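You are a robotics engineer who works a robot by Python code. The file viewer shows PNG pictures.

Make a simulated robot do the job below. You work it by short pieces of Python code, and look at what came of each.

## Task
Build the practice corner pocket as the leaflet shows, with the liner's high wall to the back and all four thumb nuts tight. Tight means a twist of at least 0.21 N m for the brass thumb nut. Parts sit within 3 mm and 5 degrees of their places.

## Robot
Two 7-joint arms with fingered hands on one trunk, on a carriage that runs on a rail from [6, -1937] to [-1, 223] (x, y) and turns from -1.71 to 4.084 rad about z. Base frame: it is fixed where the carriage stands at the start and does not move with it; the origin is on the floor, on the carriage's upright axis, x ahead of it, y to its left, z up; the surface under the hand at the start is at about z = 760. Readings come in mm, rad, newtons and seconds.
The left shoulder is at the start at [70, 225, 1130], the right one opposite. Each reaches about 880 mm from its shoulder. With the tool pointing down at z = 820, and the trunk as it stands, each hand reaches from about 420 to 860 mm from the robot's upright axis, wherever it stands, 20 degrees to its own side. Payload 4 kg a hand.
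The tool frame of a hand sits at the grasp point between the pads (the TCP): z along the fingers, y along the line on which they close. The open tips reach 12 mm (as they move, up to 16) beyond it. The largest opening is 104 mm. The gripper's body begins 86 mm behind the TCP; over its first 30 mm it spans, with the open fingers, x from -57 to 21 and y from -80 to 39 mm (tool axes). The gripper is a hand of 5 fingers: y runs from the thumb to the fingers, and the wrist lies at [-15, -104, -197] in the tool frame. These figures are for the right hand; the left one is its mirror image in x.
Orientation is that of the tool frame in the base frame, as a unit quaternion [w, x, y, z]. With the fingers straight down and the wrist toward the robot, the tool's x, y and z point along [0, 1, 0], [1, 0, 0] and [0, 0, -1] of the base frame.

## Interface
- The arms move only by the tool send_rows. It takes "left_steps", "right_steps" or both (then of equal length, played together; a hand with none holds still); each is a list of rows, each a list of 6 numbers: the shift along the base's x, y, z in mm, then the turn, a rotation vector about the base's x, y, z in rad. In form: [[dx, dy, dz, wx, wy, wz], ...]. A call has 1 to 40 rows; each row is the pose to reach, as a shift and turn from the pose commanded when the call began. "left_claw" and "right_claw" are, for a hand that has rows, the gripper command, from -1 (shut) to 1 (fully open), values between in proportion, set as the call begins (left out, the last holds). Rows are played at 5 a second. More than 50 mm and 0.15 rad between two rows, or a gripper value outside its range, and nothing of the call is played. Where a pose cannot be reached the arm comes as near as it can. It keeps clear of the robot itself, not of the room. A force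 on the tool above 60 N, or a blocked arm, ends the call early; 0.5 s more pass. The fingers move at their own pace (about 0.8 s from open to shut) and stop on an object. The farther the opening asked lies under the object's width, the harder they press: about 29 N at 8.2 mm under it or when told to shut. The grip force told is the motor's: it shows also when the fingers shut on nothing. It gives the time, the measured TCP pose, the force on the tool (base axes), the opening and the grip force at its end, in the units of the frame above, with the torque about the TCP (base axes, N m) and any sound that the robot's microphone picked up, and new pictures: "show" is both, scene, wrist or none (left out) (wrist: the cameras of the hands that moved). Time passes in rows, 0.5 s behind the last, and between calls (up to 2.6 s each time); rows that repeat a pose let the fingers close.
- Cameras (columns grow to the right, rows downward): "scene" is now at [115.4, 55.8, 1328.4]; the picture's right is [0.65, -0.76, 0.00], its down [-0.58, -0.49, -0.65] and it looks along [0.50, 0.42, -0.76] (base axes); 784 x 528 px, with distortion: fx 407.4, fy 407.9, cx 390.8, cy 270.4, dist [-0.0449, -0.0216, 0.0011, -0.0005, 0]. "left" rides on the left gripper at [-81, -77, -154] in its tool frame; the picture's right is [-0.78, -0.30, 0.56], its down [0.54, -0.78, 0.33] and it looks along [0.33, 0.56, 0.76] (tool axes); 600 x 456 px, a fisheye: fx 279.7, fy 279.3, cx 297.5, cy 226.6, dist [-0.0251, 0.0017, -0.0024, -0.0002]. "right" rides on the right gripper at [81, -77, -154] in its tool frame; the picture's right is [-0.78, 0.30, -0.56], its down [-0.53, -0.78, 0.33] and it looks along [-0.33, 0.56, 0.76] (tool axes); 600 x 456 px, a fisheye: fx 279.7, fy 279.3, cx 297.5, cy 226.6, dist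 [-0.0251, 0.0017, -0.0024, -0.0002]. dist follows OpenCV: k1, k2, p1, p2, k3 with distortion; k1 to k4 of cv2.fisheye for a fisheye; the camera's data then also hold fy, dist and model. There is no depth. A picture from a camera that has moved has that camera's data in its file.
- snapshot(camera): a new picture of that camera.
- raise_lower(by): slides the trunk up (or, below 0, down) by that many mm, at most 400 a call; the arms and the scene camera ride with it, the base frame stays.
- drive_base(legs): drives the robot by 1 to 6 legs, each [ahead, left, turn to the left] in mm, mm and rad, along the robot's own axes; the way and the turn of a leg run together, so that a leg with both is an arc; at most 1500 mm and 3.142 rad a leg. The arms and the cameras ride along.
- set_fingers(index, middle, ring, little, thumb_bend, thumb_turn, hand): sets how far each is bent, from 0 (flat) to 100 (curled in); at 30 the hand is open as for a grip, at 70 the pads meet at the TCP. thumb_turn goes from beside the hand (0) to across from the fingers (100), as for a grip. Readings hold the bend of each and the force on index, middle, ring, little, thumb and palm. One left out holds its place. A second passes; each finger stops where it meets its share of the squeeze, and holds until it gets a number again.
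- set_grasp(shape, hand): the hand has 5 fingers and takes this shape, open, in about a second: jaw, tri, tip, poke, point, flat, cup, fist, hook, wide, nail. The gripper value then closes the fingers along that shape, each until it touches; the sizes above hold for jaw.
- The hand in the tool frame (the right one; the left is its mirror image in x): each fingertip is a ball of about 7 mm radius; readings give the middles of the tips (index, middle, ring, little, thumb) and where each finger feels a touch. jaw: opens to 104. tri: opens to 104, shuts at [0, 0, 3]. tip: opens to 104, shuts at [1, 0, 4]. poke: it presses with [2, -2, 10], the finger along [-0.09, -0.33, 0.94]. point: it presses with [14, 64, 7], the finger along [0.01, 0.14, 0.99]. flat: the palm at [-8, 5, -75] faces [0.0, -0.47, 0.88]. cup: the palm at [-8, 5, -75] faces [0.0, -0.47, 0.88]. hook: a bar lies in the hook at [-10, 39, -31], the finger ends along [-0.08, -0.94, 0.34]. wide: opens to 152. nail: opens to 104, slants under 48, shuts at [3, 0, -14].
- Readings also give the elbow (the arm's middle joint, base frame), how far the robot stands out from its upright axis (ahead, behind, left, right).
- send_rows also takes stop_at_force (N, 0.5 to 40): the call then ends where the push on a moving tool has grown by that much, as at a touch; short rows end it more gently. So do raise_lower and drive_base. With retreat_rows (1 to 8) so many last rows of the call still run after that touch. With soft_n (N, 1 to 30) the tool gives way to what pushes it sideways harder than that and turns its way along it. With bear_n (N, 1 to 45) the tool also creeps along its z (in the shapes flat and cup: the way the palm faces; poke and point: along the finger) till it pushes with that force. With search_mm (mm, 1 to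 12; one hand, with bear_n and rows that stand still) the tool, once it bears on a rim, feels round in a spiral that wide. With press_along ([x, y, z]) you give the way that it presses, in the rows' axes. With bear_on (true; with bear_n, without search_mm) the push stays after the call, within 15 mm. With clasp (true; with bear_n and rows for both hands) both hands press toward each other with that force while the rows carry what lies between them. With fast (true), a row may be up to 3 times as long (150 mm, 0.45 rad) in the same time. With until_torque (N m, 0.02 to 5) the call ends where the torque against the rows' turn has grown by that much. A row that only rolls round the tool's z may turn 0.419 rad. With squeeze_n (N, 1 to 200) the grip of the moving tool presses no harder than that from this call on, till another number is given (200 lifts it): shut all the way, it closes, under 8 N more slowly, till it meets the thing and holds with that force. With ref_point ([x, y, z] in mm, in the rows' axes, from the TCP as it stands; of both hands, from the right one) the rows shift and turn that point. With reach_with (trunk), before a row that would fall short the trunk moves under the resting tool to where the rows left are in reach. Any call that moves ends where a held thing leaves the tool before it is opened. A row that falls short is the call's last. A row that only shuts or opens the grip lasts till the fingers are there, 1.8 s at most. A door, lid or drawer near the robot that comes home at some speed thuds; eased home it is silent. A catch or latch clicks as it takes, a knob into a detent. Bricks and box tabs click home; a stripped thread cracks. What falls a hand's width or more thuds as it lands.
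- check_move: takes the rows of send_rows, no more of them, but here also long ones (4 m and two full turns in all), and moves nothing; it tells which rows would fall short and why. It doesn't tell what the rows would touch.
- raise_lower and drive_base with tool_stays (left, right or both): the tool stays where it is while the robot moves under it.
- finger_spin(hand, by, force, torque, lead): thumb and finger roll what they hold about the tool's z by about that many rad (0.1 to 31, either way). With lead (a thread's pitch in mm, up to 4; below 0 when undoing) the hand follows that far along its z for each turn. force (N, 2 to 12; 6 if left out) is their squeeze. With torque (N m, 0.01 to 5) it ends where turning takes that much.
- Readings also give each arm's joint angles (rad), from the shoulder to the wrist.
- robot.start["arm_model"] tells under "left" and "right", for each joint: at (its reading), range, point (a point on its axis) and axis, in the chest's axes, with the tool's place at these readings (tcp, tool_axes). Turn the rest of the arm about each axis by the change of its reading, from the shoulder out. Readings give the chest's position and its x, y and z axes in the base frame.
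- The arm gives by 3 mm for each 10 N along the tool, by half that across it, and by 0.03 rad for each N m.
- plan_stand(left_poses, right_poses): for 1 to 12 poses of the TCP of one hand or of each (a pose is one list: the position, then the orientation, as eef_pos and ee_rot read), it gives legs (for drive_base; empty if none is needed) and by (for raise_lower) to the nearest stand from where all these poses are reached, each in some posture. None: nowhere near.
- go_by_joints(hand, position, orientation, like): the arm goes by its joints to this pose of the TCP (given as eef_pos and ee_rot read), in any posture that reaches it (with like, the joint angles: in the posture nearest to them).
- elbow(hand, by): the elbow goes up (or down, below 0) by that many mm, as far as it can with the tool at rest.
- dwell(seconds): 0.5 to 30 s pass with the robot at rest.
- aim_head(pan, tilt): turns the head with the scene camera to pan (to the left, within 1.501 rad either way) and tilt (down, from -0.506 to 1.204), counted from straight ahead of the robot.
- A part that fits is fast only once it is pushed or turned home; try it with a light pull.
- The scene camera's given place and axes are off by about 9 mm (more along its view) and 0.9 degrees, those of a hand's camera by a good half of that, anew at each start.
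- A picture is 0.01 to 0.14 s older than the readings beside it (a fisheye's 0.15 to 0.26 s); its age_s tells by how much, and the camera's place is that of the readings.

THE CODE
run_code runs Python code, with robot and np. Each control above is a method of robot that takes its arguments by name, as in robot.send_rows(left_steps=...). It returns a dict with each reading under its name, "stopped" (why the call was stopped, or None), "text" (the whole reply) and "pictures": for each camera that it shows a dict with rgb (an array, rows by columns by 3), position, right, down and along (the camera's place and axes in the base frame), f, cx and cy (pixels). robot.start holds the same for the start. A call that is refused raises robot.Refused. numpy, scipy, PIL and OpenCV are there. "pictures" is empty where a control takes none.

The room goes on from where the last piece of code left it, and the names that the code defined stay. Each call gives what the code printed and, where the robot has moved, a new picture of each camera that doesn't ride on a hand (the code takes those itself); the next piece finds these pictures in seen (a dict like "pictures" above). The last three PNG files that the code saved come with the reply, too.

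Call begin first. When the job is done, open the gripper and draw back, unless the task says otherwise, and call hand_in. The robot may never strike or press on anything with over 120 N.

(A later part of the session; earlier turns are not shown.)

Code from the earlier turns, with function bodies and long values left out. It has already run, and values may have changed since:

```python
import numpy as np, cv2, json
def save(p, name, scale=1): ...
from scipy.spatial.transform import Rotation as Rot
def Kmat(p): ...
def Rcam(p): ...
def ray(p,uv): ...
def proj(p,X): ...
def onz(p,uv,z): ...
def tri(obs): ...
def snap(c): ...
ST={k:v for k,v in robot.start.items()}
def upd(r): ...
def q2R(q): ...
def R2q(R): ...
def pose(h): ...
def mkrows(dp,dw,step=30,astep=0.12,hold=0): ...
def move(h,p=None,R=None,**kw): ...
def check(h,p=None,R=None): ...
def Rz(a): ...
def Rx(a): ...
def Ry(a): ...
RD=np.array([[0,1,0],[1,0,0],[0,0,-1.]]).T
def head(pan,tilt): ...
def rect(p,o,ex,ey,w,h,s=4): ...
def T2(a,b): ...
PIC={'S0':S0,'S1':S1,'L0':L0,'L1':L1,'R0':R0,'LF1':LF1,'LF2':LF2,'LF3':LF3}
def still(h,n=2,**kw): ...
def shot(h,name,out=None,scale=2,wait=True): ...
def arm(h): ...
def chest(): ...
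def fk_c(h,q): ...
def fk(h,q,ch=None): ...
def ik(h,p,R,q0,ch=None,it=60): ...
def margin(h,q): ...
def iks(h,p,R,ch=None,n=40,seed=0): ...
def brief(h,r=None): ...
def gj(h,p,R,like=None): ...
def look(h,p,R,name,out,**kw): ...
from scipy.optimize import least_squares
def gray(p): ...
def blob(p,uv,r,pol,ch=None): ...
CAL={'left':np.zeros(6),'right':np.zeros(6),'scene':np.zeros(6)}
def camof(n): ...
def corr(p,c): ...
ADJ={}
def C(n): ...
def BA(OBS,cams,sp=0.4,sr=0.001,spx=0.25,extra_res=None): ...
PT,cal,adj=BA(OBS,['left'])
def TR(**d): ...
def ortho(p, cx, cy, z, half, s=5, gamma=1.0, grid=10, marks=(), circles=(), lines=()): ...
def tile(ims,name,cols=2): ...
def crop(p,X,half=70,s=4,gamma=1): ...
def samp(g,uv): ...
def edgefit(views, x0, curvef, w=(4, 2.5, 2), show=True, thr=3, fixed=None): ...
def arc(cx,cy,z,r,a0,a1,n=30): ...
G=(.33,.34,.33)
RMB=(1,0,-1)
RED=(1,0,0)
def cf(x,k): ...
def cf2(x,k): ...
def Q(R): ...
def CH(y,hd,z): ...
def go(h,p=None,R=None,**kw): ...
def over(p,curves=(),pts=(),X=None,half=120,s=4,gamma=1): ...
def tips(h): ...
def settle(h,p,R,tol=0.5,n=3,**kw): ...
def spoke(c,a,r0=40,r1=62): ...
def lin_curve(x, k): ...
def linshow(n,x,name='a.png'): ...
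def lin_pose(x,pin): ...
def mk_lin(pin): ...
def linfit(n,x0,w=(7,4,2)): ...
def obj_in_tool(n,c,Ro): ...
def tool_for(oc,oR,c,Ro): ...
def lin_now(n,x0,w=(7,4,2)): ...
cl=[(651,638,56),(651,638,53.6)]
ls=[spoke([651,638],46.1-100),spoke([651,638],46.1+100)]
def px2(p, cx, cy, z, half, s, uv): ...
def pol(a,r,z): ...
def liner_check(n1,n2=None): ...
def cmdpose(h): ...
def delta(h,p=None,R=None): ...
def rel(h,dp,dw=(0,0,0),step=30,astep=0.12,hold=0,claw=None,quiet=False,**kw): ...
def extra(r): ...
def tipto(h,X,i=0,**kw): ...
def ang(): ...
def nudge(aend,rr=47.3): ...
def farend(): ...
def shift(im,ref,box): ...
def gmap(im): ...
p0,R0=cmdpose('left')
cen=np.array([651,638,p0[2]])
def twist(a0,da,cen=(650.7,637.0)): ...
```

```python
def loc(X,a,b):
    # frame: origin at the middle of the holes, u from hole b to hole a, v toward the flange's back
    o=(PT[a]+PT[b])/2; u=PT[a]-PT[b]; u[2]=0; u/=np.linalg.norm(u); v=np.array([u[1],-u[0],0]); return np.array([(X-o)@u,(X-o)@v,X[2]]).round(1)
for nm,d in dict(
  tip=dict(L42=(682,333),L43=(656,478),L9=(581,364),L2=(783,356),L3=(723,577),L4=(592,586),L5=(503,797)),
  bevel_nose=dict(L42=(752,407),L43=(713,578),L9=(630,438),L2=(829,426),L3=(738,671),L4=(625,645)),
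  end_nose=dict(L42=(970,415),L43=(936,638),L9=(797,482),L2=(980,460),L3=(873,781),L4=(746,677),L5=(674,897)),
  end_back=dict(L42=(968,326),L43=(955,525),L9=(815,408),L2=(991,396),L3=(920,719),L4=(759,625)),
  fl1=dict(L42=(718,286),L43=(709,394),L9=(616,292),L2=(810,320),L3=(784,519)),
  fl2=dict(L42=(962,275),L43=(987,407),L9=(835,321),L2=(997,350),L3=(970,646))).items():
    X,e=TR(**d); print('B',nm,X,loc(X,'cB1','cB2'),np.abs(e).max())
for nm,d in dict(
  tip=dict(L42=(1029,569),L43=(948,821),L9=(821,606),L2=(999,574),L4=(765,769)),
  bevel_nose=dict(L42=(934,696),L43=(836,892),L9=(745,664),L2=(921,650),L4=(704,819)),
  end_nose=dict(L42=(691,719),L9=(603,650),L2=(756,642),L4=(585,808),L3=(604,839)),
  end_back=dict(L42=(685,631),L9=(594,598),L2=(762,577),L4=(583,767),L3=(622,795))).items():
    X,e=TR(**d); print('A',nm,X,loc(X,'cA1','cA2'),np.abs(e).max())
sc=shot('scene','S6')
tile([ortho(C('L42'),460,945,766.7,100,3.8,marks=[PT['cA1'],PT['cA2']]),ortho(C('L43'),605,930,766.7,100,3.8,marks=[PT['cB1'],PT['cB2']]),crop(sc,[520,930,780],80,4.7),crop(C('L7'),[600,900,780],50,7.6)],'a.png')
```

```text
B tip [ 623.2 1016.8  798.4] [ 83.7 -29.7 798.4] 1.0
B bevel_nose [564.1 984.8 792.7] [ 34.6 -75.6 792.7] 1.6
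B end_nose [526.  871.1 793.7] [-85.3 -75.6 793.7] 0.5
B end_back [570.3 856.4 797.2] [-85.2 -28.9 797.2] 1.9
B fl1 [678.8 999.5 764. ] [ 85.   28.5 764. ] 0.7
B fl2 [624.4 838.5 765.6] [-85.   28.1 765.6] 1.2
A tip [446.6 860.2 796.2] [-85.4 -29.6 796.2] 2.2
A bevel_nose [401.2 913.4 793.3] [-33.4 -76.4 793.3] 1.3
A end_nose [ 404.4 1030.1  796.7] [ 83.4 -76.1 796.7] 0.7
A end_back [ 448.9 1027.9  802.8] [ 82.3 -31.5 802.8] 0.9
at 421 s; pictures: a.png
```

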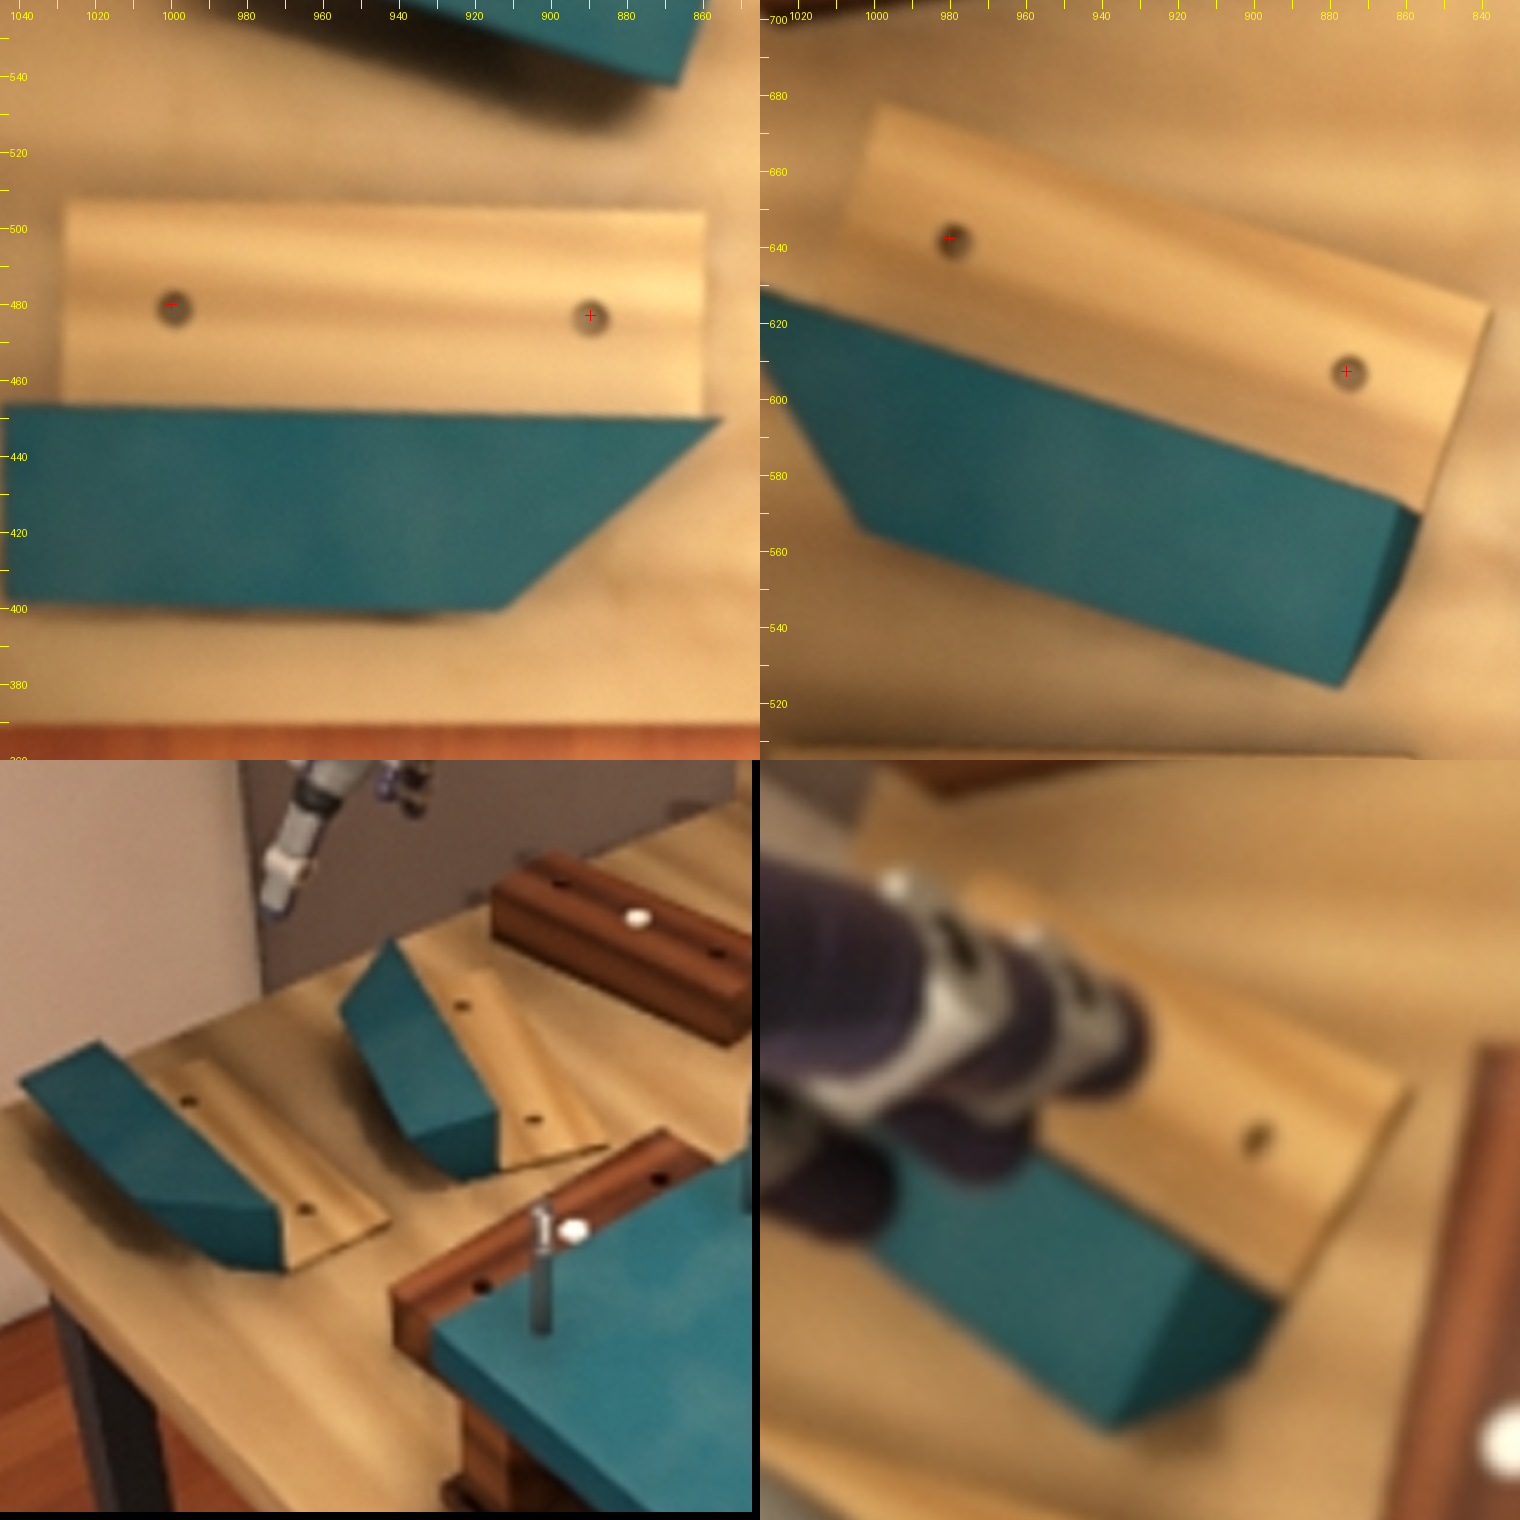

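```python
def seg(a,b,n=24,N=None):
    a=np.array(a,float); b=np.array(b,float); P=a+(b-a)*np.linspace(0,1,n)[:,None]
    return P,np.tile(np.array(N,float),(n,1))
JIG=np.array([693.3,682.0,1.1,858.5,900.8])
def jw(P,J=None):
    J=JIG if J is None else J
    return np.asarray(P,float)@Rz(J[2]).T+[J[0],J[1],0]
def jig_edges(J):
    zs,zb=J[3],J[4]
    E=dict(front=seg([-276,-270,zs],[-276,23,zs],40,[-1,0,0]),right=seg([-270,-276,zs],[23,-276,zs],40,[0,-1,0]),
      left=seg([-270,29,zs],[-120,29,zs],24,[0,1,0]),back=seg([29,-270,zs],[29,-120,zs],24,[1,0,0]),
      bl=seg([-100,29,zb],[-15,29,zb],20,[0,1,0]),bb=seg([29,-100,zb],[29,-15,zb],20,[1,0,0]),
      be1=seg([-105,-25,zb],[-105,25,zb],14,[-1,0,0]),be2=seg([-25,-105,zb],[25,-105,zb],14,[0,-1,0]))
    return {k:(jw(P,J),N@Rz(J[2]).T) for k,(P,N) in E.items()}
def studs(): return jw([[-246,0,919.5],[-136,0,919.5],[0,-136,919.5],[0,-246,919.5]])
print(studs())
def drawjig(p,X,half=150,s=4,gamma=1,curves=(),pts=()):
    S=studs(); cv=[P for P,N in jig_edges(JIG).values()]+[np.array([q,q-[0,0,61]]) for q in S]
    return over(p,cv+list(curves),pts,X=X,half=half,s=s,gamma=gamma)
tile([drawjig(C(n),[570,570,870],160,2.4) for n in ['L6','L7','L28','L41']],'a.png')
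def cframe(a,b):
    o=(PT[a]+PT[b])/2; u=PT[a]-PT[b]; u[2]=0; u/=np.linalg.norm(u); v=np.array([u[1],-u[0],0]); o[2]=766.3
    return o,np.stack([v,u,[0,0,1]],1)   # x: toward the flange's back, y: along the holes, origin on the flange top
oA,RA=cframe('cA1','cA2'); oB,RB=cframe('cB1','cB2')
TP=oA+RA@[-52.5,5,793.5-766.3]; RP=RA@RD; print(TP)
still('left',3,left_claw=0.45,squeeze_n=20)
go('left',TP+[0,0,70],RP,hold=2)
go('left',TP+[0,0,30],RP,hold=2); shot('left','L44')
def cush_edges(sg):
    # sg=+1: bevel at +y (B); -1: bevel at -y (A)
    E=dict(flback=seg([29,-80,0],[29,80,0],30,[1,0,0]),flend=seg([-20,-85,0],[25,-85,0],12,[0,-1,0]),
      top=seg([-29,-85,32.5],[-29,85,32.5],30,[1,0,0]),nose=seg([-76,-85*sg,27.5],[-76,34*sg,27.5],30,[-1,0,0]),
      bev=seg([-76,34*sg,27.5],[-29,85*sg,32.5],20,[-0.7,0.7*sg,0]),end=seg([-76,-85*sg,27.5],[-29,-85*sg,32.5],20,[0,-sg,0]),
      h1=arc(0,55,0,4.8,0,350,24),h2=arc(0,-55,0,4.8,0,350,24))
    return E
def place(E,o,R): return [P@R.T+o for P,N in E.values()]
over(C('L44'),place(cush_edges(-1),oA,RA),tips('left'),X=TP,half=170,s=3.5).save('b.png')
```

```text
[[447.345 677.277 919.5  ]
 [557.325 679.389 919.5  ]
 [695.911 546.025 919.5  ]
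 [698.023 436.045 919.5  ]]
[426.012 951.149 793.5  ]
left t 426.2 stop None pos [428.6, 950.9, 864.5] q [0.001, 0.717, 0.697, 0.003] F [0.2, -0.2, -0.8] T [0.02, -0.02, 0.01] w 75.8 gf 0.1 ff [0.1, 0.1, 0.0, 0.0, 0.1, 0.0]
  elbow [75.1, 772.7, 1119.1] q [1.574, 1.869, -1.782, 1.11, 2.143, -0.892, -0.848] chest [-0.4, 220.7, 1123.7]
left t 427.3 stop None pos [426.0, 952.2, 824.1] q [0.001, 0.717, 0.697, 0.002] F [0.3, -0.9, 0.6] T [-0.04, -0.02, -0.03] w 75.8 gf 0.1 ff [0.0, 0.1, 0.0, 0.0, 0.0, 0.0]
  elbow [86.2, 772.8, 1111.6] q [1.614, 1.843, -1.948, 1.077, 2.26, -0.803, -0.941] chest [-0.3, 220.5, 1123.8]
at 428 s; pictures: scene, a.png, b.png
```

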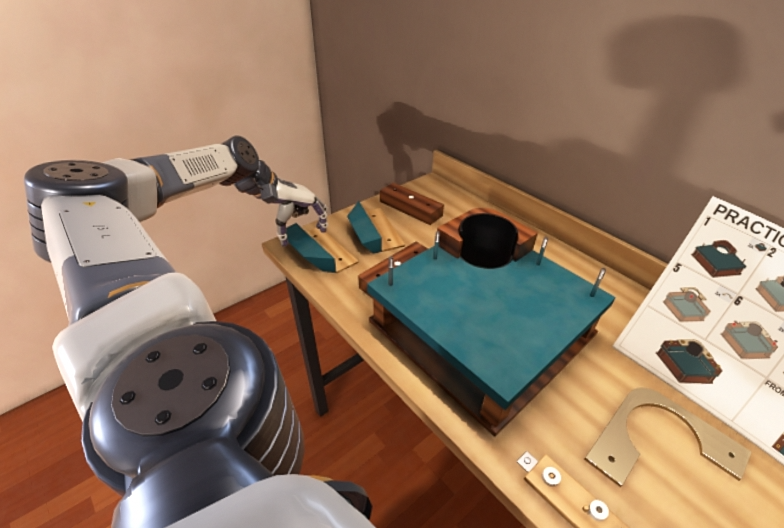

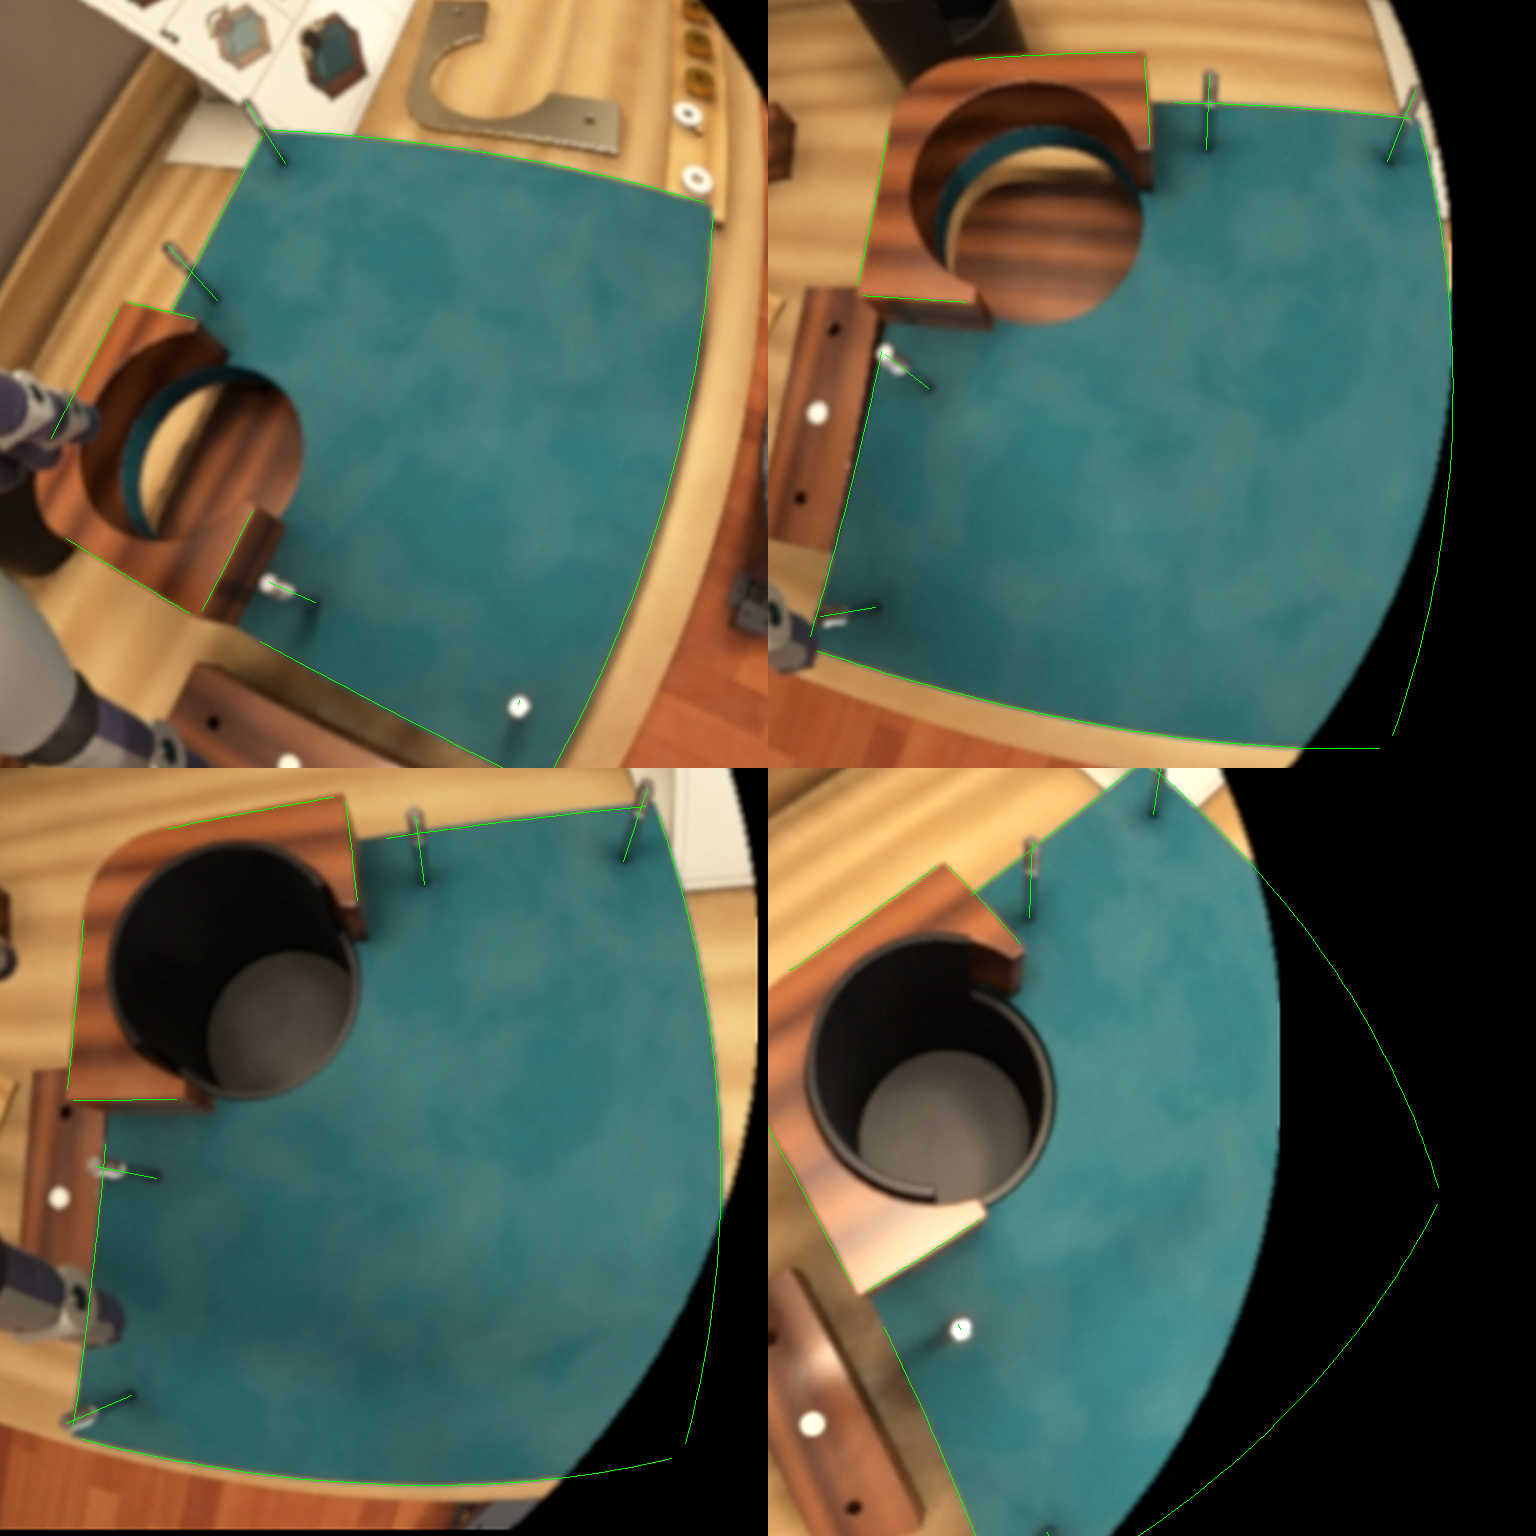

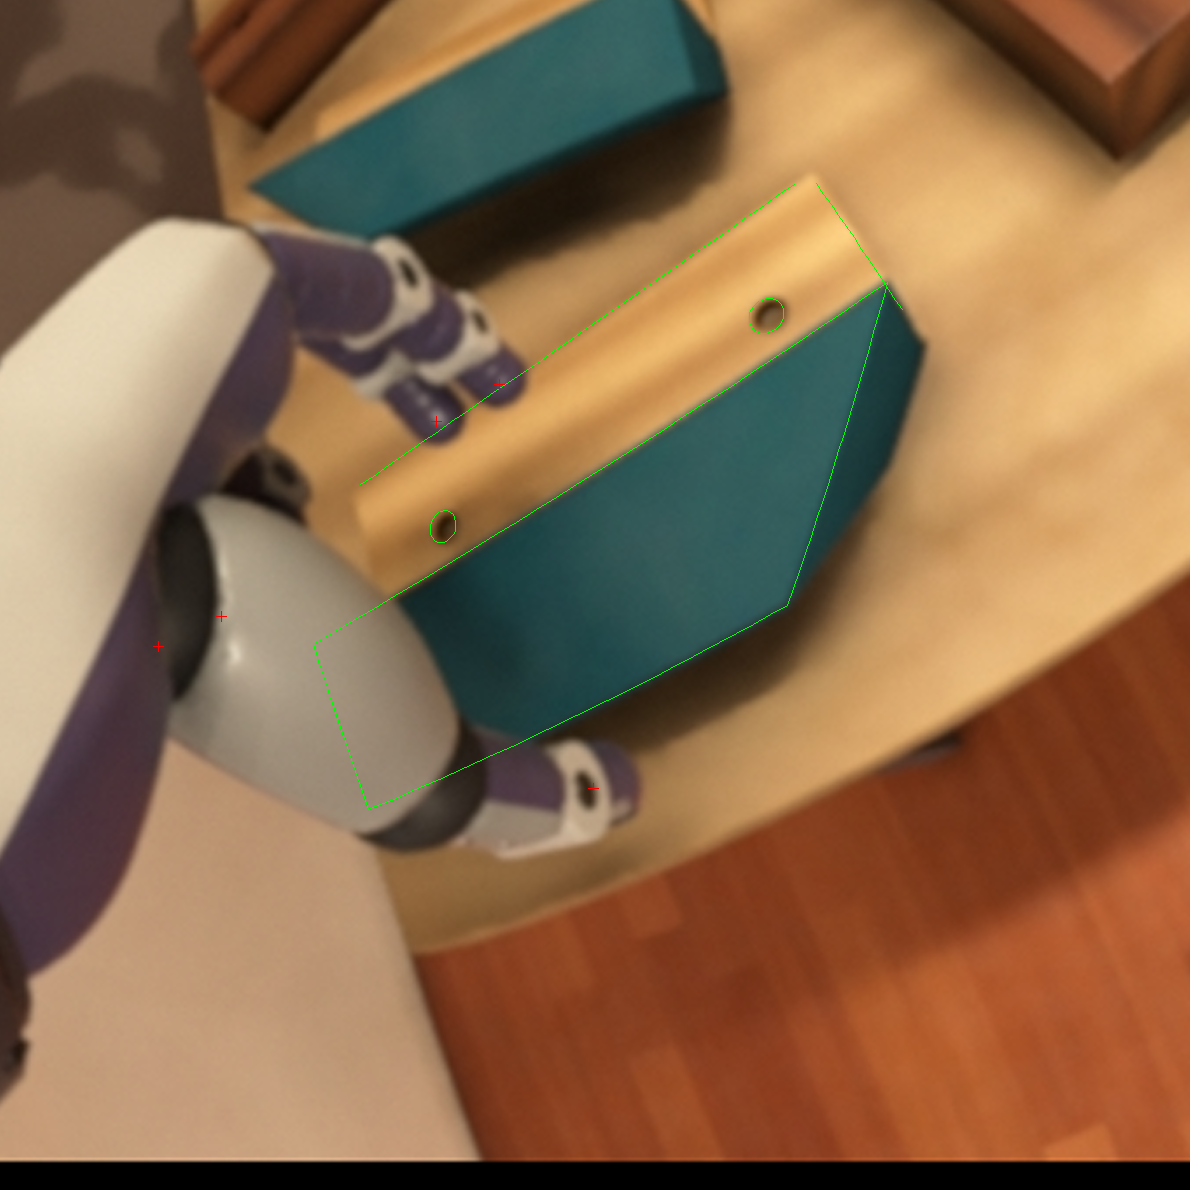

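```python
r=move('left',TP+[0,0,-0.5],RP,step=8,hold=3,stop_at_force=4)
if not r['stopped']:
    still('left',6,left_claw=-1,squeeze_n=20); brief('left'); print(ST['left_fingertips'])
    shot('left','L45')
    rel('left',[0,0,20],step=5,hold=3); print(ST.get('left_mean force'))
    shot('left','L46')
    dz=PIC['L46']['tcp'][0]-PIC['L45']['tcp'][0]
    tile([over(C('L45'),place(cush_edges(-1),oA,RA),X=TP,half=170,s=2.3),over(C('L46'),place(cush_edges(-1),oA+dz,RA),X=TP+dz,half=170,s=2.3)],'a.png')
```

```text
left t 429.9 stop None pos [426.8, 950.4, 794.6] q [0.001, 0.717, 0.697, -0.002] F [0.5, -0.8, 0.4] T [-0.01, -0.01, -0.04] w 75.8 gf 0.1 ff [0.1, 0.0, 0.0, 0.0, 0.0, 0.0]
left t 433.1 stop None pos [426.9, 950.3, 794.5] q [0.0, 0.714, 0.7, -0.001] F [0.4, -0.3, -0.1] T [0.01, -0.14, -0.05] w 37.5 gf 19.8 ff [10.7, 10.2, 0.0, 0.1, 19.0, 0.1]
  >> left_touch: [[-8.5, 22.1, 3.6], [8.6, 21.9, 3.5], -, -, [0.4, -25.0, -2.7]]
[[-9.0, 25.8, 4.1], [9.1, 25.5, 4.3], [25.1, -5.0, -65.1], [36.9, -6.5, -70.3], [0.0, -28.3, 2.8]]
left t 435.2 stop None pos [425.7, 949.9, 812.9] q [-0.002, 0.714, 0.7, -0.003] F [-0.4, -0.3, -2.8] T [0.02, 0.06, 0.01] w 37.5 gf 20.0 ff [10.0, 9.9, 0.0, 0.0, 17.5, 0.0]
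  >> left_touch: [[-9.3, 22.3, 4.6], [8.9, 22.0, 4.3], -, -, [0.7, -24.6, -3.7]]
[0.05, -0.26, -2.49]
at 436 s; pictures: scene, a.png
```

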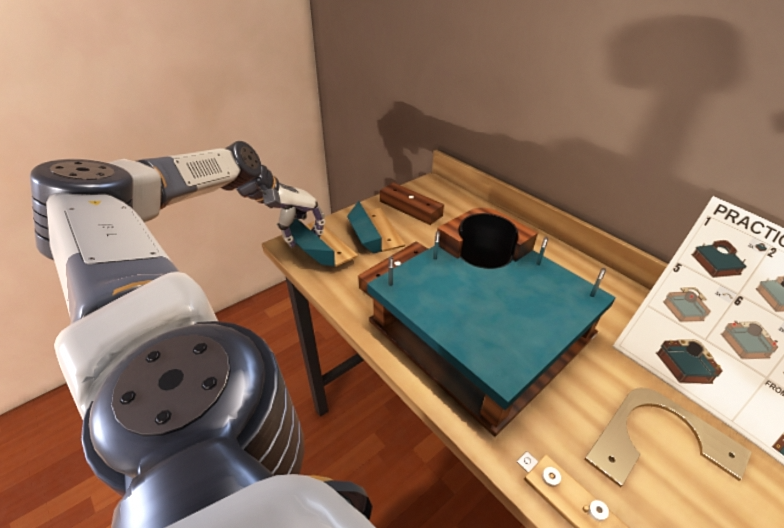

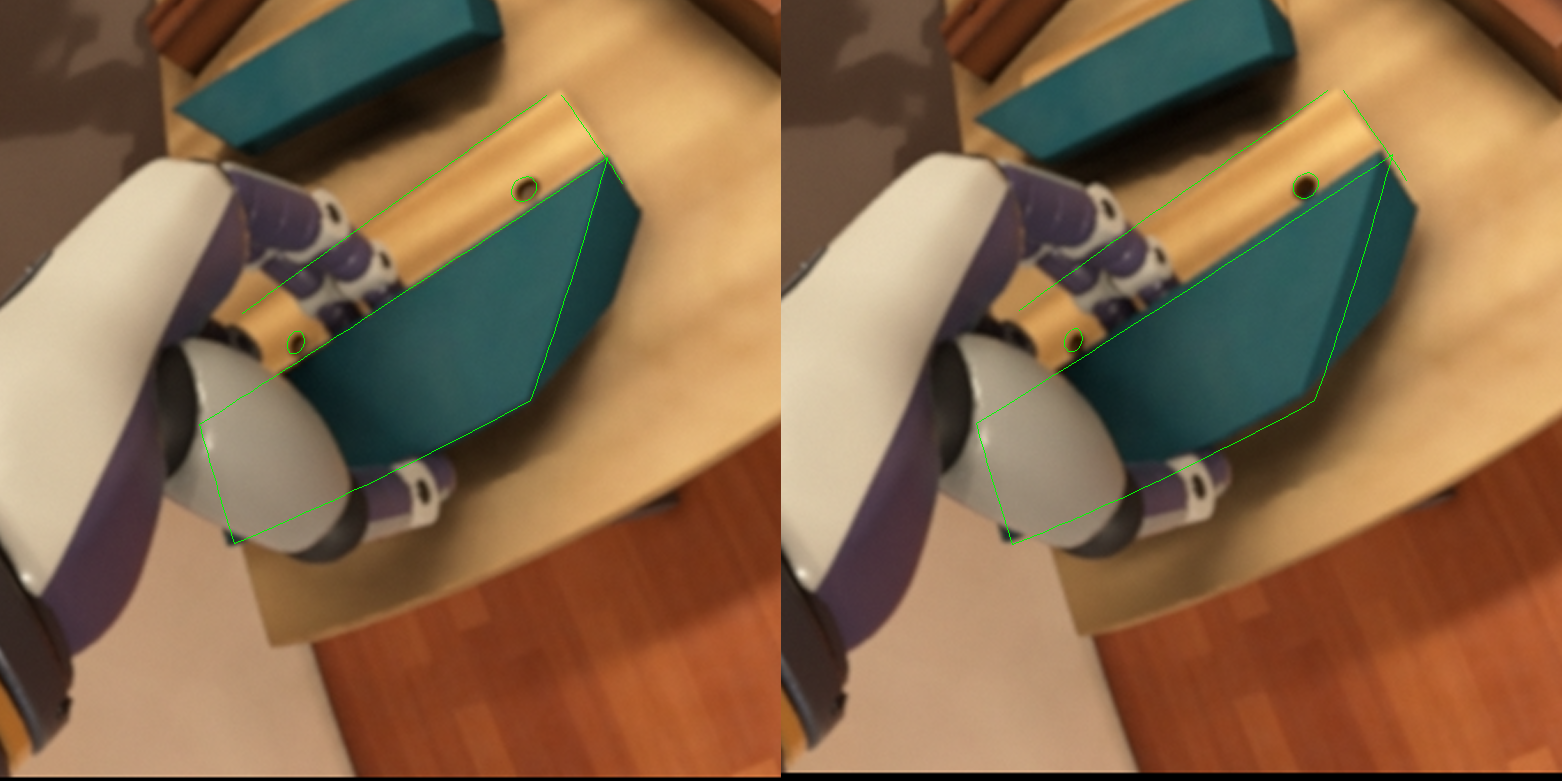

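```python
def posefit(p,E,o,R,pivot,st=0.4,sr=3.0,w=(6,3,2),thr=2.5,show=True,spx=0.35):
    # E: list of (P,N,pol,cw) in object coords. Returns o,R; rotation about pivot (world)
    x=np.zeros(6); st=np.broadcast_to(st,3); sr=np.broadcast_to(sr,3)
    def T(x):
        Q=Rot.from_rotvec(np.radians(x[3:])).as_matrix(); return pivot+x[:3]+Q@(o-pivot),Q@R
    rgb=np.asarray(p['rgb']).astype(np.float32)
    for ww in w:
        o1,R1=T(x); M=[]
        for P,N,pl,cw in E:
            g=rgb@np.asarray(cw,np.float32); W=P@R1.T+o1; uv=proj(p,W); tg=np.gradient(uv,axis=0); n=np.stack([tg[:,1],-tg[:,0]],1); n/=np.linalg.norm(n,axis=1)[:,None]
            n*=np.sign(((proj(p,W+N@R1.T)-uv)*n).sum(1))[:,None]
            t=np.arange(-ww,ww+.01,.125)
            I=samp(g,uv[:,None]+n[:,None]*(t[None,:,None]+.5))-samp(g,uv[:,None]+n[:,None]*(t[None,:,None]-.5))
            I=I*pl if pl else np.abs(I)
            k=I.argmax(1); ok=(I.max(1)>thr)&(k>0)&(k<len(t)-1)&(np.hypot(uv[:,0]-297.5,uv[:,1]-226.6)<(290 if p['model']=='fisheye' else 1e4))&(uv[:,1]>4)&(uv[:,1]<rgb.shape[0]-5)
            M.append((P,uv+n*t[k][:,None],n,ok))
        def rs(x):
            o1,R1=T(x); return [((proj(p,P@R1.T+o1)-e)*n).sum(1)[ok] for P,e,n,ok in M]
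        def res(x): return np.concatenate([r/spx*0.5 for r in rs(x)]+[x[:3]/st,x[3:]/sr])
        x=least_squares(res,x,loss='soft_l1',f_scale=0.7).x
    if show: print('posefit',x.round(2),[(len(r),round(float(np.median(r)),2) if len(r) else None) for r in rs(x)])
    return T(x)
def cushE(sg,near=-1):
    def hole(y):
        P,N=arc(0,y,0,4.7,0,345,24); return (P,N,1,RED)
    if sg<0:
        return [seg([29,-82,0],[29,-25,0],20,[1,0,0])+(-1,RED),seg([2,-85,0],[26,-85,0],12,[0,-1,0])+(-1,RED),
          seg([-29,-80,32.5],[-29,-20,32.5],20,[1,0,0])+(1,RMB),seg([-29,12,32.5],[-29,22,32.5],5,[1,0,0])+(1,RMB),
          seg([-73,-37.3,27.8],[-33,-80.6,32.1],20,[-0.7,-0.7,0])+(-1,(0,.5,.5)),hole(-55),hole(55)]
pv=PIC['L45']['tcp'][0]
o45,R45=posefit(C('L45'),cushE(-1),oA,RA,pv,st=1.0,sr=[0.3,0.3,1.5],w=(3,2))
p5,Rt5=PIC['L45']['tcp']; oc,oR=Rt5.T@(o45-p5),Rt5.T@R45
def inhand(n,E,oc,oR,**kw):
    p,R=PIC[n]['tcp']; cam=corr(PIC[n],CAL[camof(n)])
    o,Ro=posefit(cam,E,p+R@oc,R@oR,p+R@np.array([0,0,2.]),**kw); return R.T@(o-p),R.T@Ro,o,Ro
oc,oR,o,Ro=inhand('L46',cushE(-1),oc,oR); print(oc,np.degrees(Rot.from_matrix(Ro).as_rotvec()))
tile([over(C('L45'),place(cush_edges(-1),o45,R45),X=TP+[20,-20,0],half=110,s=3.5),over(C('L46'),place(cush_edges(-1),o,Ro),X=TP+dz+[20,-20,0],half=110,s=3.5)],'a.png')
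```

```text
posefit [-0.34 -0.19  2.   -0.55  1.77 -0.23] [(20, -0.07), (12, -0.04), (20, 0.04), (5, 0.0), (20, 0.12), (24, 0.43), (22, 0.75)]
posefit [ 1.9   1.6   0.07 -0.56  1.79  0.59] [(20, -0.09), (12, 0.16), (20, -0.01), (5, -0.01), (20, -0.02), (24, 0.6), (19, 0.44)]
[-3.229 51.365 29.056] [-1.175  3.863 -1.071]
at 436 s; pictures: a.png
```

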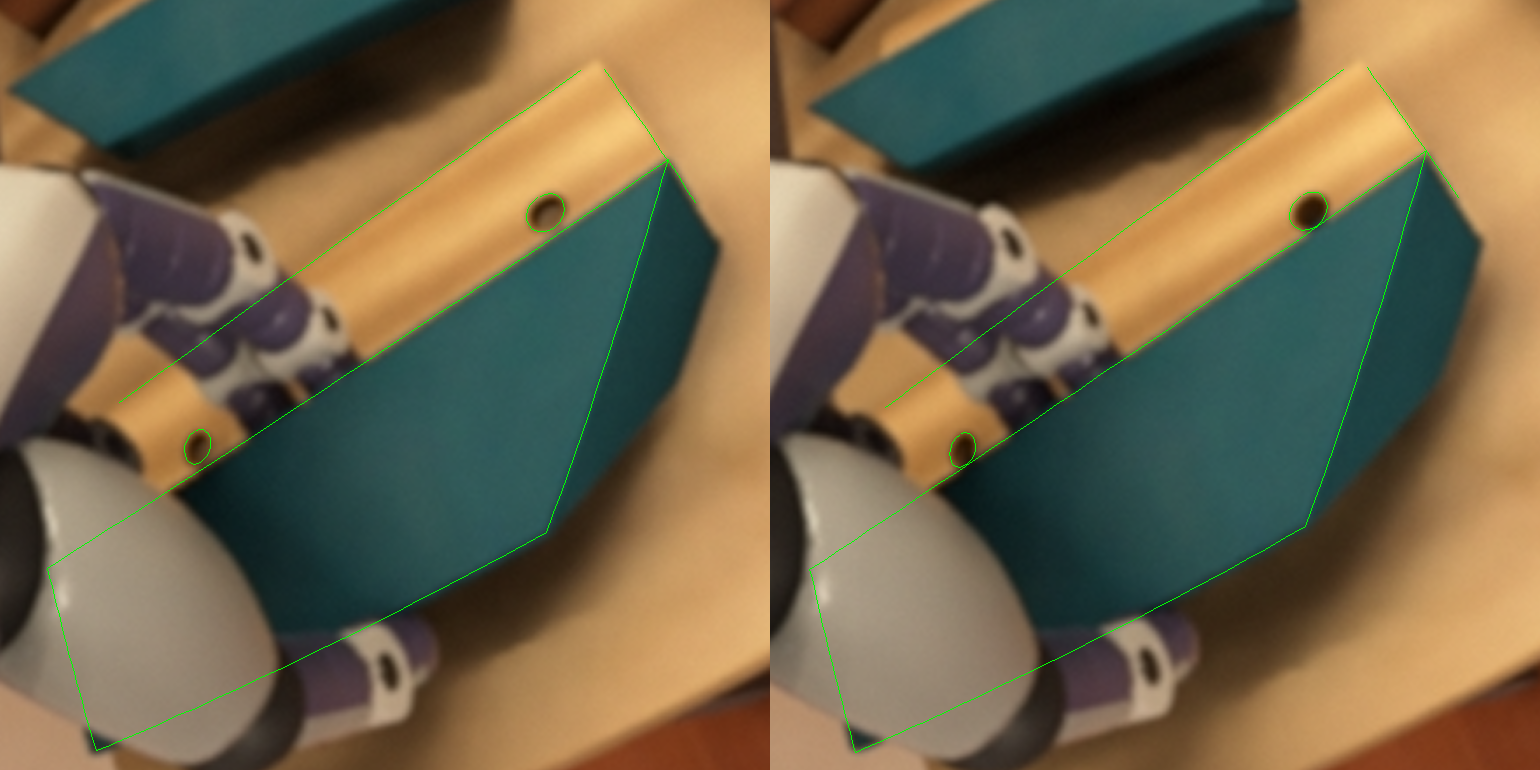

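```python
rows=[]
for n,p in PIC.items():
    if 'tcp' in p and camof(n)=='left':
        t,R=p['tcp']; rows.append((n,R.T@(p['position']-t),R.T@Rcam(p)))
Rm=Rot.from_matrix([r[2] for r in rows]).mean().as_matrix(); tm=np.mean([r[1] for r in rows],0)
print(tm); print(Rm)
for n,t,R in rows[-22:]: print(n,(t-tm).round(2),np.degrees(Rot.from_matrix(R@Rm.T).as_rotvec()).round(2),PIC[n]['age_s'])
```

```text
[ -80.558  -75.927 -154.578]
[[-0.776  0.535  0.334]
 [-0.296 -0.777  0.556]
 [ 0.557  0.332  0.761]]
L25 [ 1.21 -0.63 -0.24] [-0.07  0.01  0.14] 0.223
L26 [-0.06 -1.63  0.72] [ 0.01 -0.04 -0.12] 0.232
L27 [ 0.76 -1.07 -0.83] [-0.04  0.05  0.09] 0.214
L28 [ 0.43  0.48 -1.64] [-0.03 -0.16  0.06] 0.219
L29 [-0.21  0.85  0.4 ] [ 0.08 -0.11  0.02] 0.235
L30 [ 1.36  0.32 -1.97] [ 0.07 -0.   -0.01] 0.224
L31 [ 0.14 -0.53 -0.27] [ 0.11 -0.04  0.01] 0.215
L32 [0.2  0.43 0.32] [-0.03 -0.08 -0.02] 0.227
L33 [0.36 0.48 0.19] [0.08 0.12 0.06] 0.244
L34 [-0.54 -1.85 -0.22] [-0.    0.07  0.01] 0.227
L35 [-0.25 -0.83  0.41] [-0.08  0.06  0.03] 0.218
L36 [-0.33  0.36 -0.34] [ 0.02 -0.06  0.11] 0.241
L37 [-0.61 -0.63 -0.12] [-0.12 -0.    0.14] 0.237
L38 [0.63 0.15 0.98] [ 0.06 -0.04  0.01] 0.241
L39 [ 1.8  -0.46  0.4 ] [-0.04 -0.05  0.05] 0.214
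L40 [ 0.07 -0.04  1.56] [-0.13 -0.02 -0.06] 0.222
L41 [-0.18  0.34  0.54] [-0.08  0.05 -0.1 ] 0.241
L42 [1.04 0.74 0.42] [ 0.08 -0.04  0.12] 0.232
L43 [-1.25  1.5  -0.61] [ 0.01 -0.06 -0.05] 0.215
L44 [-1.52 -0.12 -0.87] [-0.03  0.02 -0.03] 0.216
L45 [-0.81 -1.4   0.  ] [ 0.08  0.13 -0.01] 0.224
L46 [1.46 1.29 1.22] [ 0.01  0.05 -0.04] 0.231
at 436 s; pictures: none, as the robot has not moved
```

```python
for i in range(3): print(snap('left')['position'], ST['left_eef_pos'])
MOUNT={'left':(tm,Rm)}
def fuse(p,h):
    if 'raw' not in p: p['raw']=(p['position'].copy(),Rcam(p).copy(),p['tcp'])
    cp,cR,(t,R)=p['raw']; m,M=MOUNT[h]
    R2=cR@M.T; t2=cp-R2@m
    Ra=Rot.from_matrix([R,R2]).mean().as_matrix(); ta=(t+t2)/2
    p['tcp']=(ta,Ra); p['position']=ta+Ra@m; p['right'],p['down'],p['along']=(Ra@M).T
def shot(h,name,out=None,scale=2,wait=True):
    if wait and h!='scene': upd(robot.dwell(seconds=0.6))
    p=snap(h); PIC[name]=p; ADJ.pop(name,None)
    if h!='scene':
        p['tcp']=pose(h)
        if h in MOUNT: fuse(p,h)
    if out: save(p,out,scale)
    return p
for n in ['L44','L45','L46']: fuse(PIC[n],'left')
pv=PIC['L45']['tcp'][0]
o45,R45=posefit(C('L45'),cushE(-1),oA,RA,pv,st=1.0,sr=[0.5,2,1.5],w=(3,2))
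p5,Rt5=PIC['L45']['tcp']; oc,oR=Rt5.T@(o45-p5),Rt5.T@R45; print(oc)
oc,oR,o,Ro=inhand('L46',cushE(-1),oc,oR); print(oc,np.degrees(Rot.from_matrix(Ro).as_rotvec()))
```

```text
[350.6 872.5 967. ] [425.7, 949.9, 813.0]
[350.6 872.5 967. ] [425.7, 949.9, 813.0]
[350.6 872.5 967. ] [425.7, 949.9, 813.0]
posefit [ 0.3  -0.07  2.3  -0.7   1.86 -0.19] [(20, -0.18), (12, 0.06), (20, 0.03), (5, -0.03), (20, 0.04), (24, 0.42), (20, 0.57)]
[-4.826 51.692 27.451]
posefit [-0.11 -0.16  0.09 -0.38  1.54  0.37] [(20, -0.18), (12, 0.01), (20, 0.05), (5, 0.03), (20, -0.06), (24, 0.56), (21, 0.69)]
[-4.846 50.917 28.702] [-1.165  3.672 -1.235]
at 436 s; pictures: none, as the robot has not moved
```

```python
RJ=Rz(JIG[2]); R1=RJ@Rz(90); o1=jw([-191,0,0])
def tgt(o,R,z): return tool_for(oc,oR,np.array([o[0],o[1],z]),R)
go('left',pose('left')[0]+[0,-20,190],step=20)
p,R=tgt(o1,R1,975); print(p)
go('left',p,R,step=18,astep=0.09,hold=2)
shot('left','L47')
oc,oR,o,Ro=inhand('L47',cushE(-1),oc,oR); print(oc,o,np.degrees(Rot.from_matrix(Ro@R1.T).as_rotvec()))
drawjig(C('L47'),o,170,3.5,curves=place(cush_edges(-1),o,Ro)).save('a.png')
```

```text
left t 438.2 stop None pos [425.5, 930.4, 1003.2] q [-0.003, 0.714, 0.7, -0.003] F [1.2, -0.4, -2.8] T [0.02, 0.05, -0.03] w 37.6 gf 19.9 ff [10.0, 9.7, 0.0, 0.0, 17.3, 0.1]
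  >> left_touch: [[-9.0, 21.9, 3.6], [9.0, 20.8, 3.8], -, -, [0.0, -25.7, -2.8]]
  elbow [60.9, 768.7, 1141.0] q [1.433, 1.916, -1.26, 1.218, 1.892, -1.211, -0.585] chest [-0.2, 220.7, 1123.8]
[ 499.152  625.786 1000.856]
left t 443.3 stop None pos [498.8, 625.7, 1000.5] q [-0.01, -0.011, 0.999, 0.028] F [-0.6, 0.1, -2.2] T [-0.01, 0.0, 0.05] w 37.5 gf 20.1 ff [10.3, 9.4, 0.0, 0.1, 17.1, 0.0]
  >> left_touch: [[-9.1, 20.7, 3.8], [8.2, 20.9, 3.3], -, -, [0.2, -26.0, -3.7]]
  elbow [247.4, 658.2, 1338.8] q [-0.37, 2.33, 0.154, 1.965, 1.628, -1.546, 2.339] chest [-0.5, 220.9, 1124.0]
posefit [-0.02 -0.66  0.58 -2.59 -0.75  0.1 ] [(20, -0.25), (12, -0.04), (20, -0.08), (5, 0.3), (20, 0.04), (16, 0.86), (16, 0.32)]
[-5.05  49.03  30.312] [503.287 675.963 972.458] [-2.584 -0.731  0.08 ]
at 444 s; pictures: scene, a.png
```

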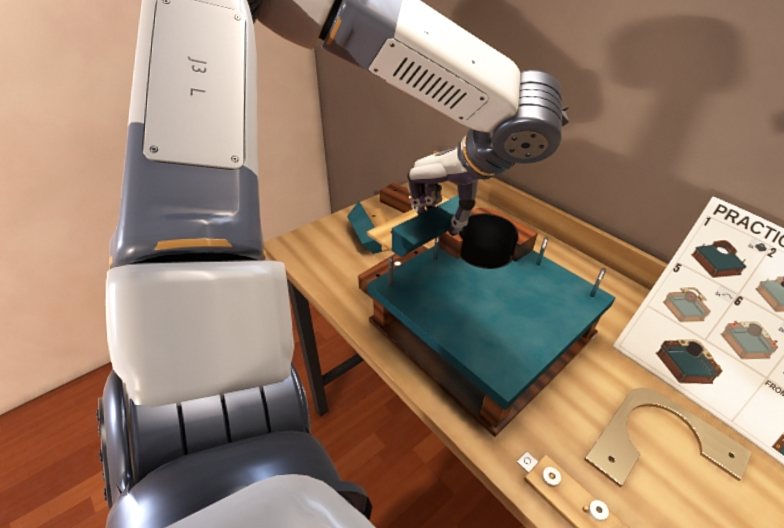

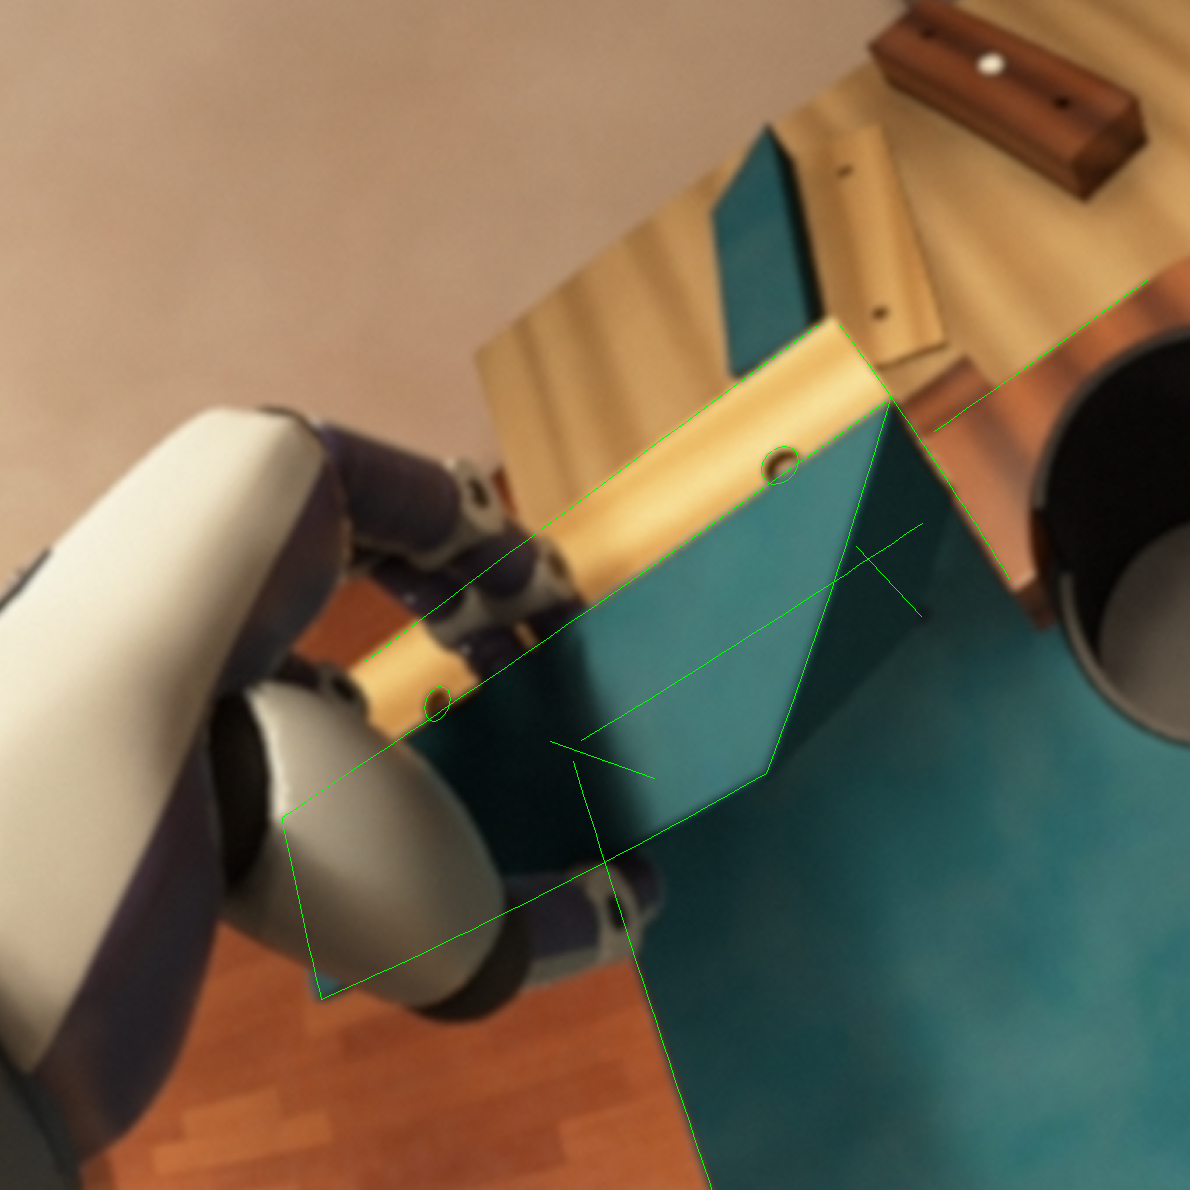

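```python
def cushE(sg,half=True):
    def hole(y):
        P,N=arc(0,y,0,4.6,-95,95,16); return (P,N,1,RED)
    return [seg([29,-82,0],[29,-25,0],20,[1,0,0])+(-1,RED),seg([29,45,0],[29,75,0],8,[1,0,0])+(-1,G),seg([2,-85,0],[26,-85,0],12,[0,-1,0])+(-1,RED),
          seg([-29,-80,32.5],[-29,-20,32.5],20,[1,0,0])+(1,RMB),seg([-29,12,32.5],[-29,22,32.5],5,[1,0,0])+(1,RMB),
          seg([-73,-37.3,27.8],[-33,-80.6,32.1],20,[-0.7,-0.7,0])+(-1,(0,.5,.5)),hole(-55),hole(55)]
for i in range(3):
    upd(robot.dwell(seconds=2)); shot('left','L48')
    oc,oR,o,Ro=inhand('L48',cushE(-1),oc,oR,w=(3,2)); print(oc,o,np.degrees(Rot.from_matrix(Ro@R1.T).as_rotvec()))
brief('left')
```

```text
posefit [-0.   -0.08  0.38  0.    0.17 -0.1 ] [(20, -0.19), (6, -0.53), (12, 0.12), (20, -0.02), (5, 0.0), (20, 0.04), (16, 0.64), (16, 0.46)]
[-5.051 48.965 29.936] [503.397 675.839 972.792] [-2.58  -0.555 -0.017]
posefit [ 0.01 -0.14  0.18 -0.08 -0.07 -0.01] [(20, -0.19), (6, -0.67), (12, 0.1), (20, -0.03), (5, -0.14), (20, 0.01), (16, 0.63), (16, 0.46)]
[-5.091 48.793 29.815] [503.444 675.611 972.901] [-2.66  -0.621 -0.027]
posefit [-0.02 -0.07  0.15  0.    0.01 -0.06] [(20, -0.19), (6, -0.65), (12, 0.13), (20, -0.02), (5, 0.03), (20, 0.03), (16, 0.64), (16, 0.49)]
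[-5.119 48.722 29.66 ] [503.476 675.583 973.051] [-2.659 -0.613 -0.089]
left t 451.7 stop None pos [499.1, 625.7, 1000.2] q [-0.01, -0.01, 0.999, 0.028] F [-0.3, -0.4, -2.6] T [-0.07, -0.02, -0.05] w 37.5 gf 20.1 ff [10.4, 9.3, 0.0, 0.0, 17.1, 0.0]
  >> left_touch: [[-8.7, 21.3, 3.7], [8.3, 20.6, 3.2], -, -, [-0.3, -25.8, -5.2]]
at 452 s; pictures: scene
```

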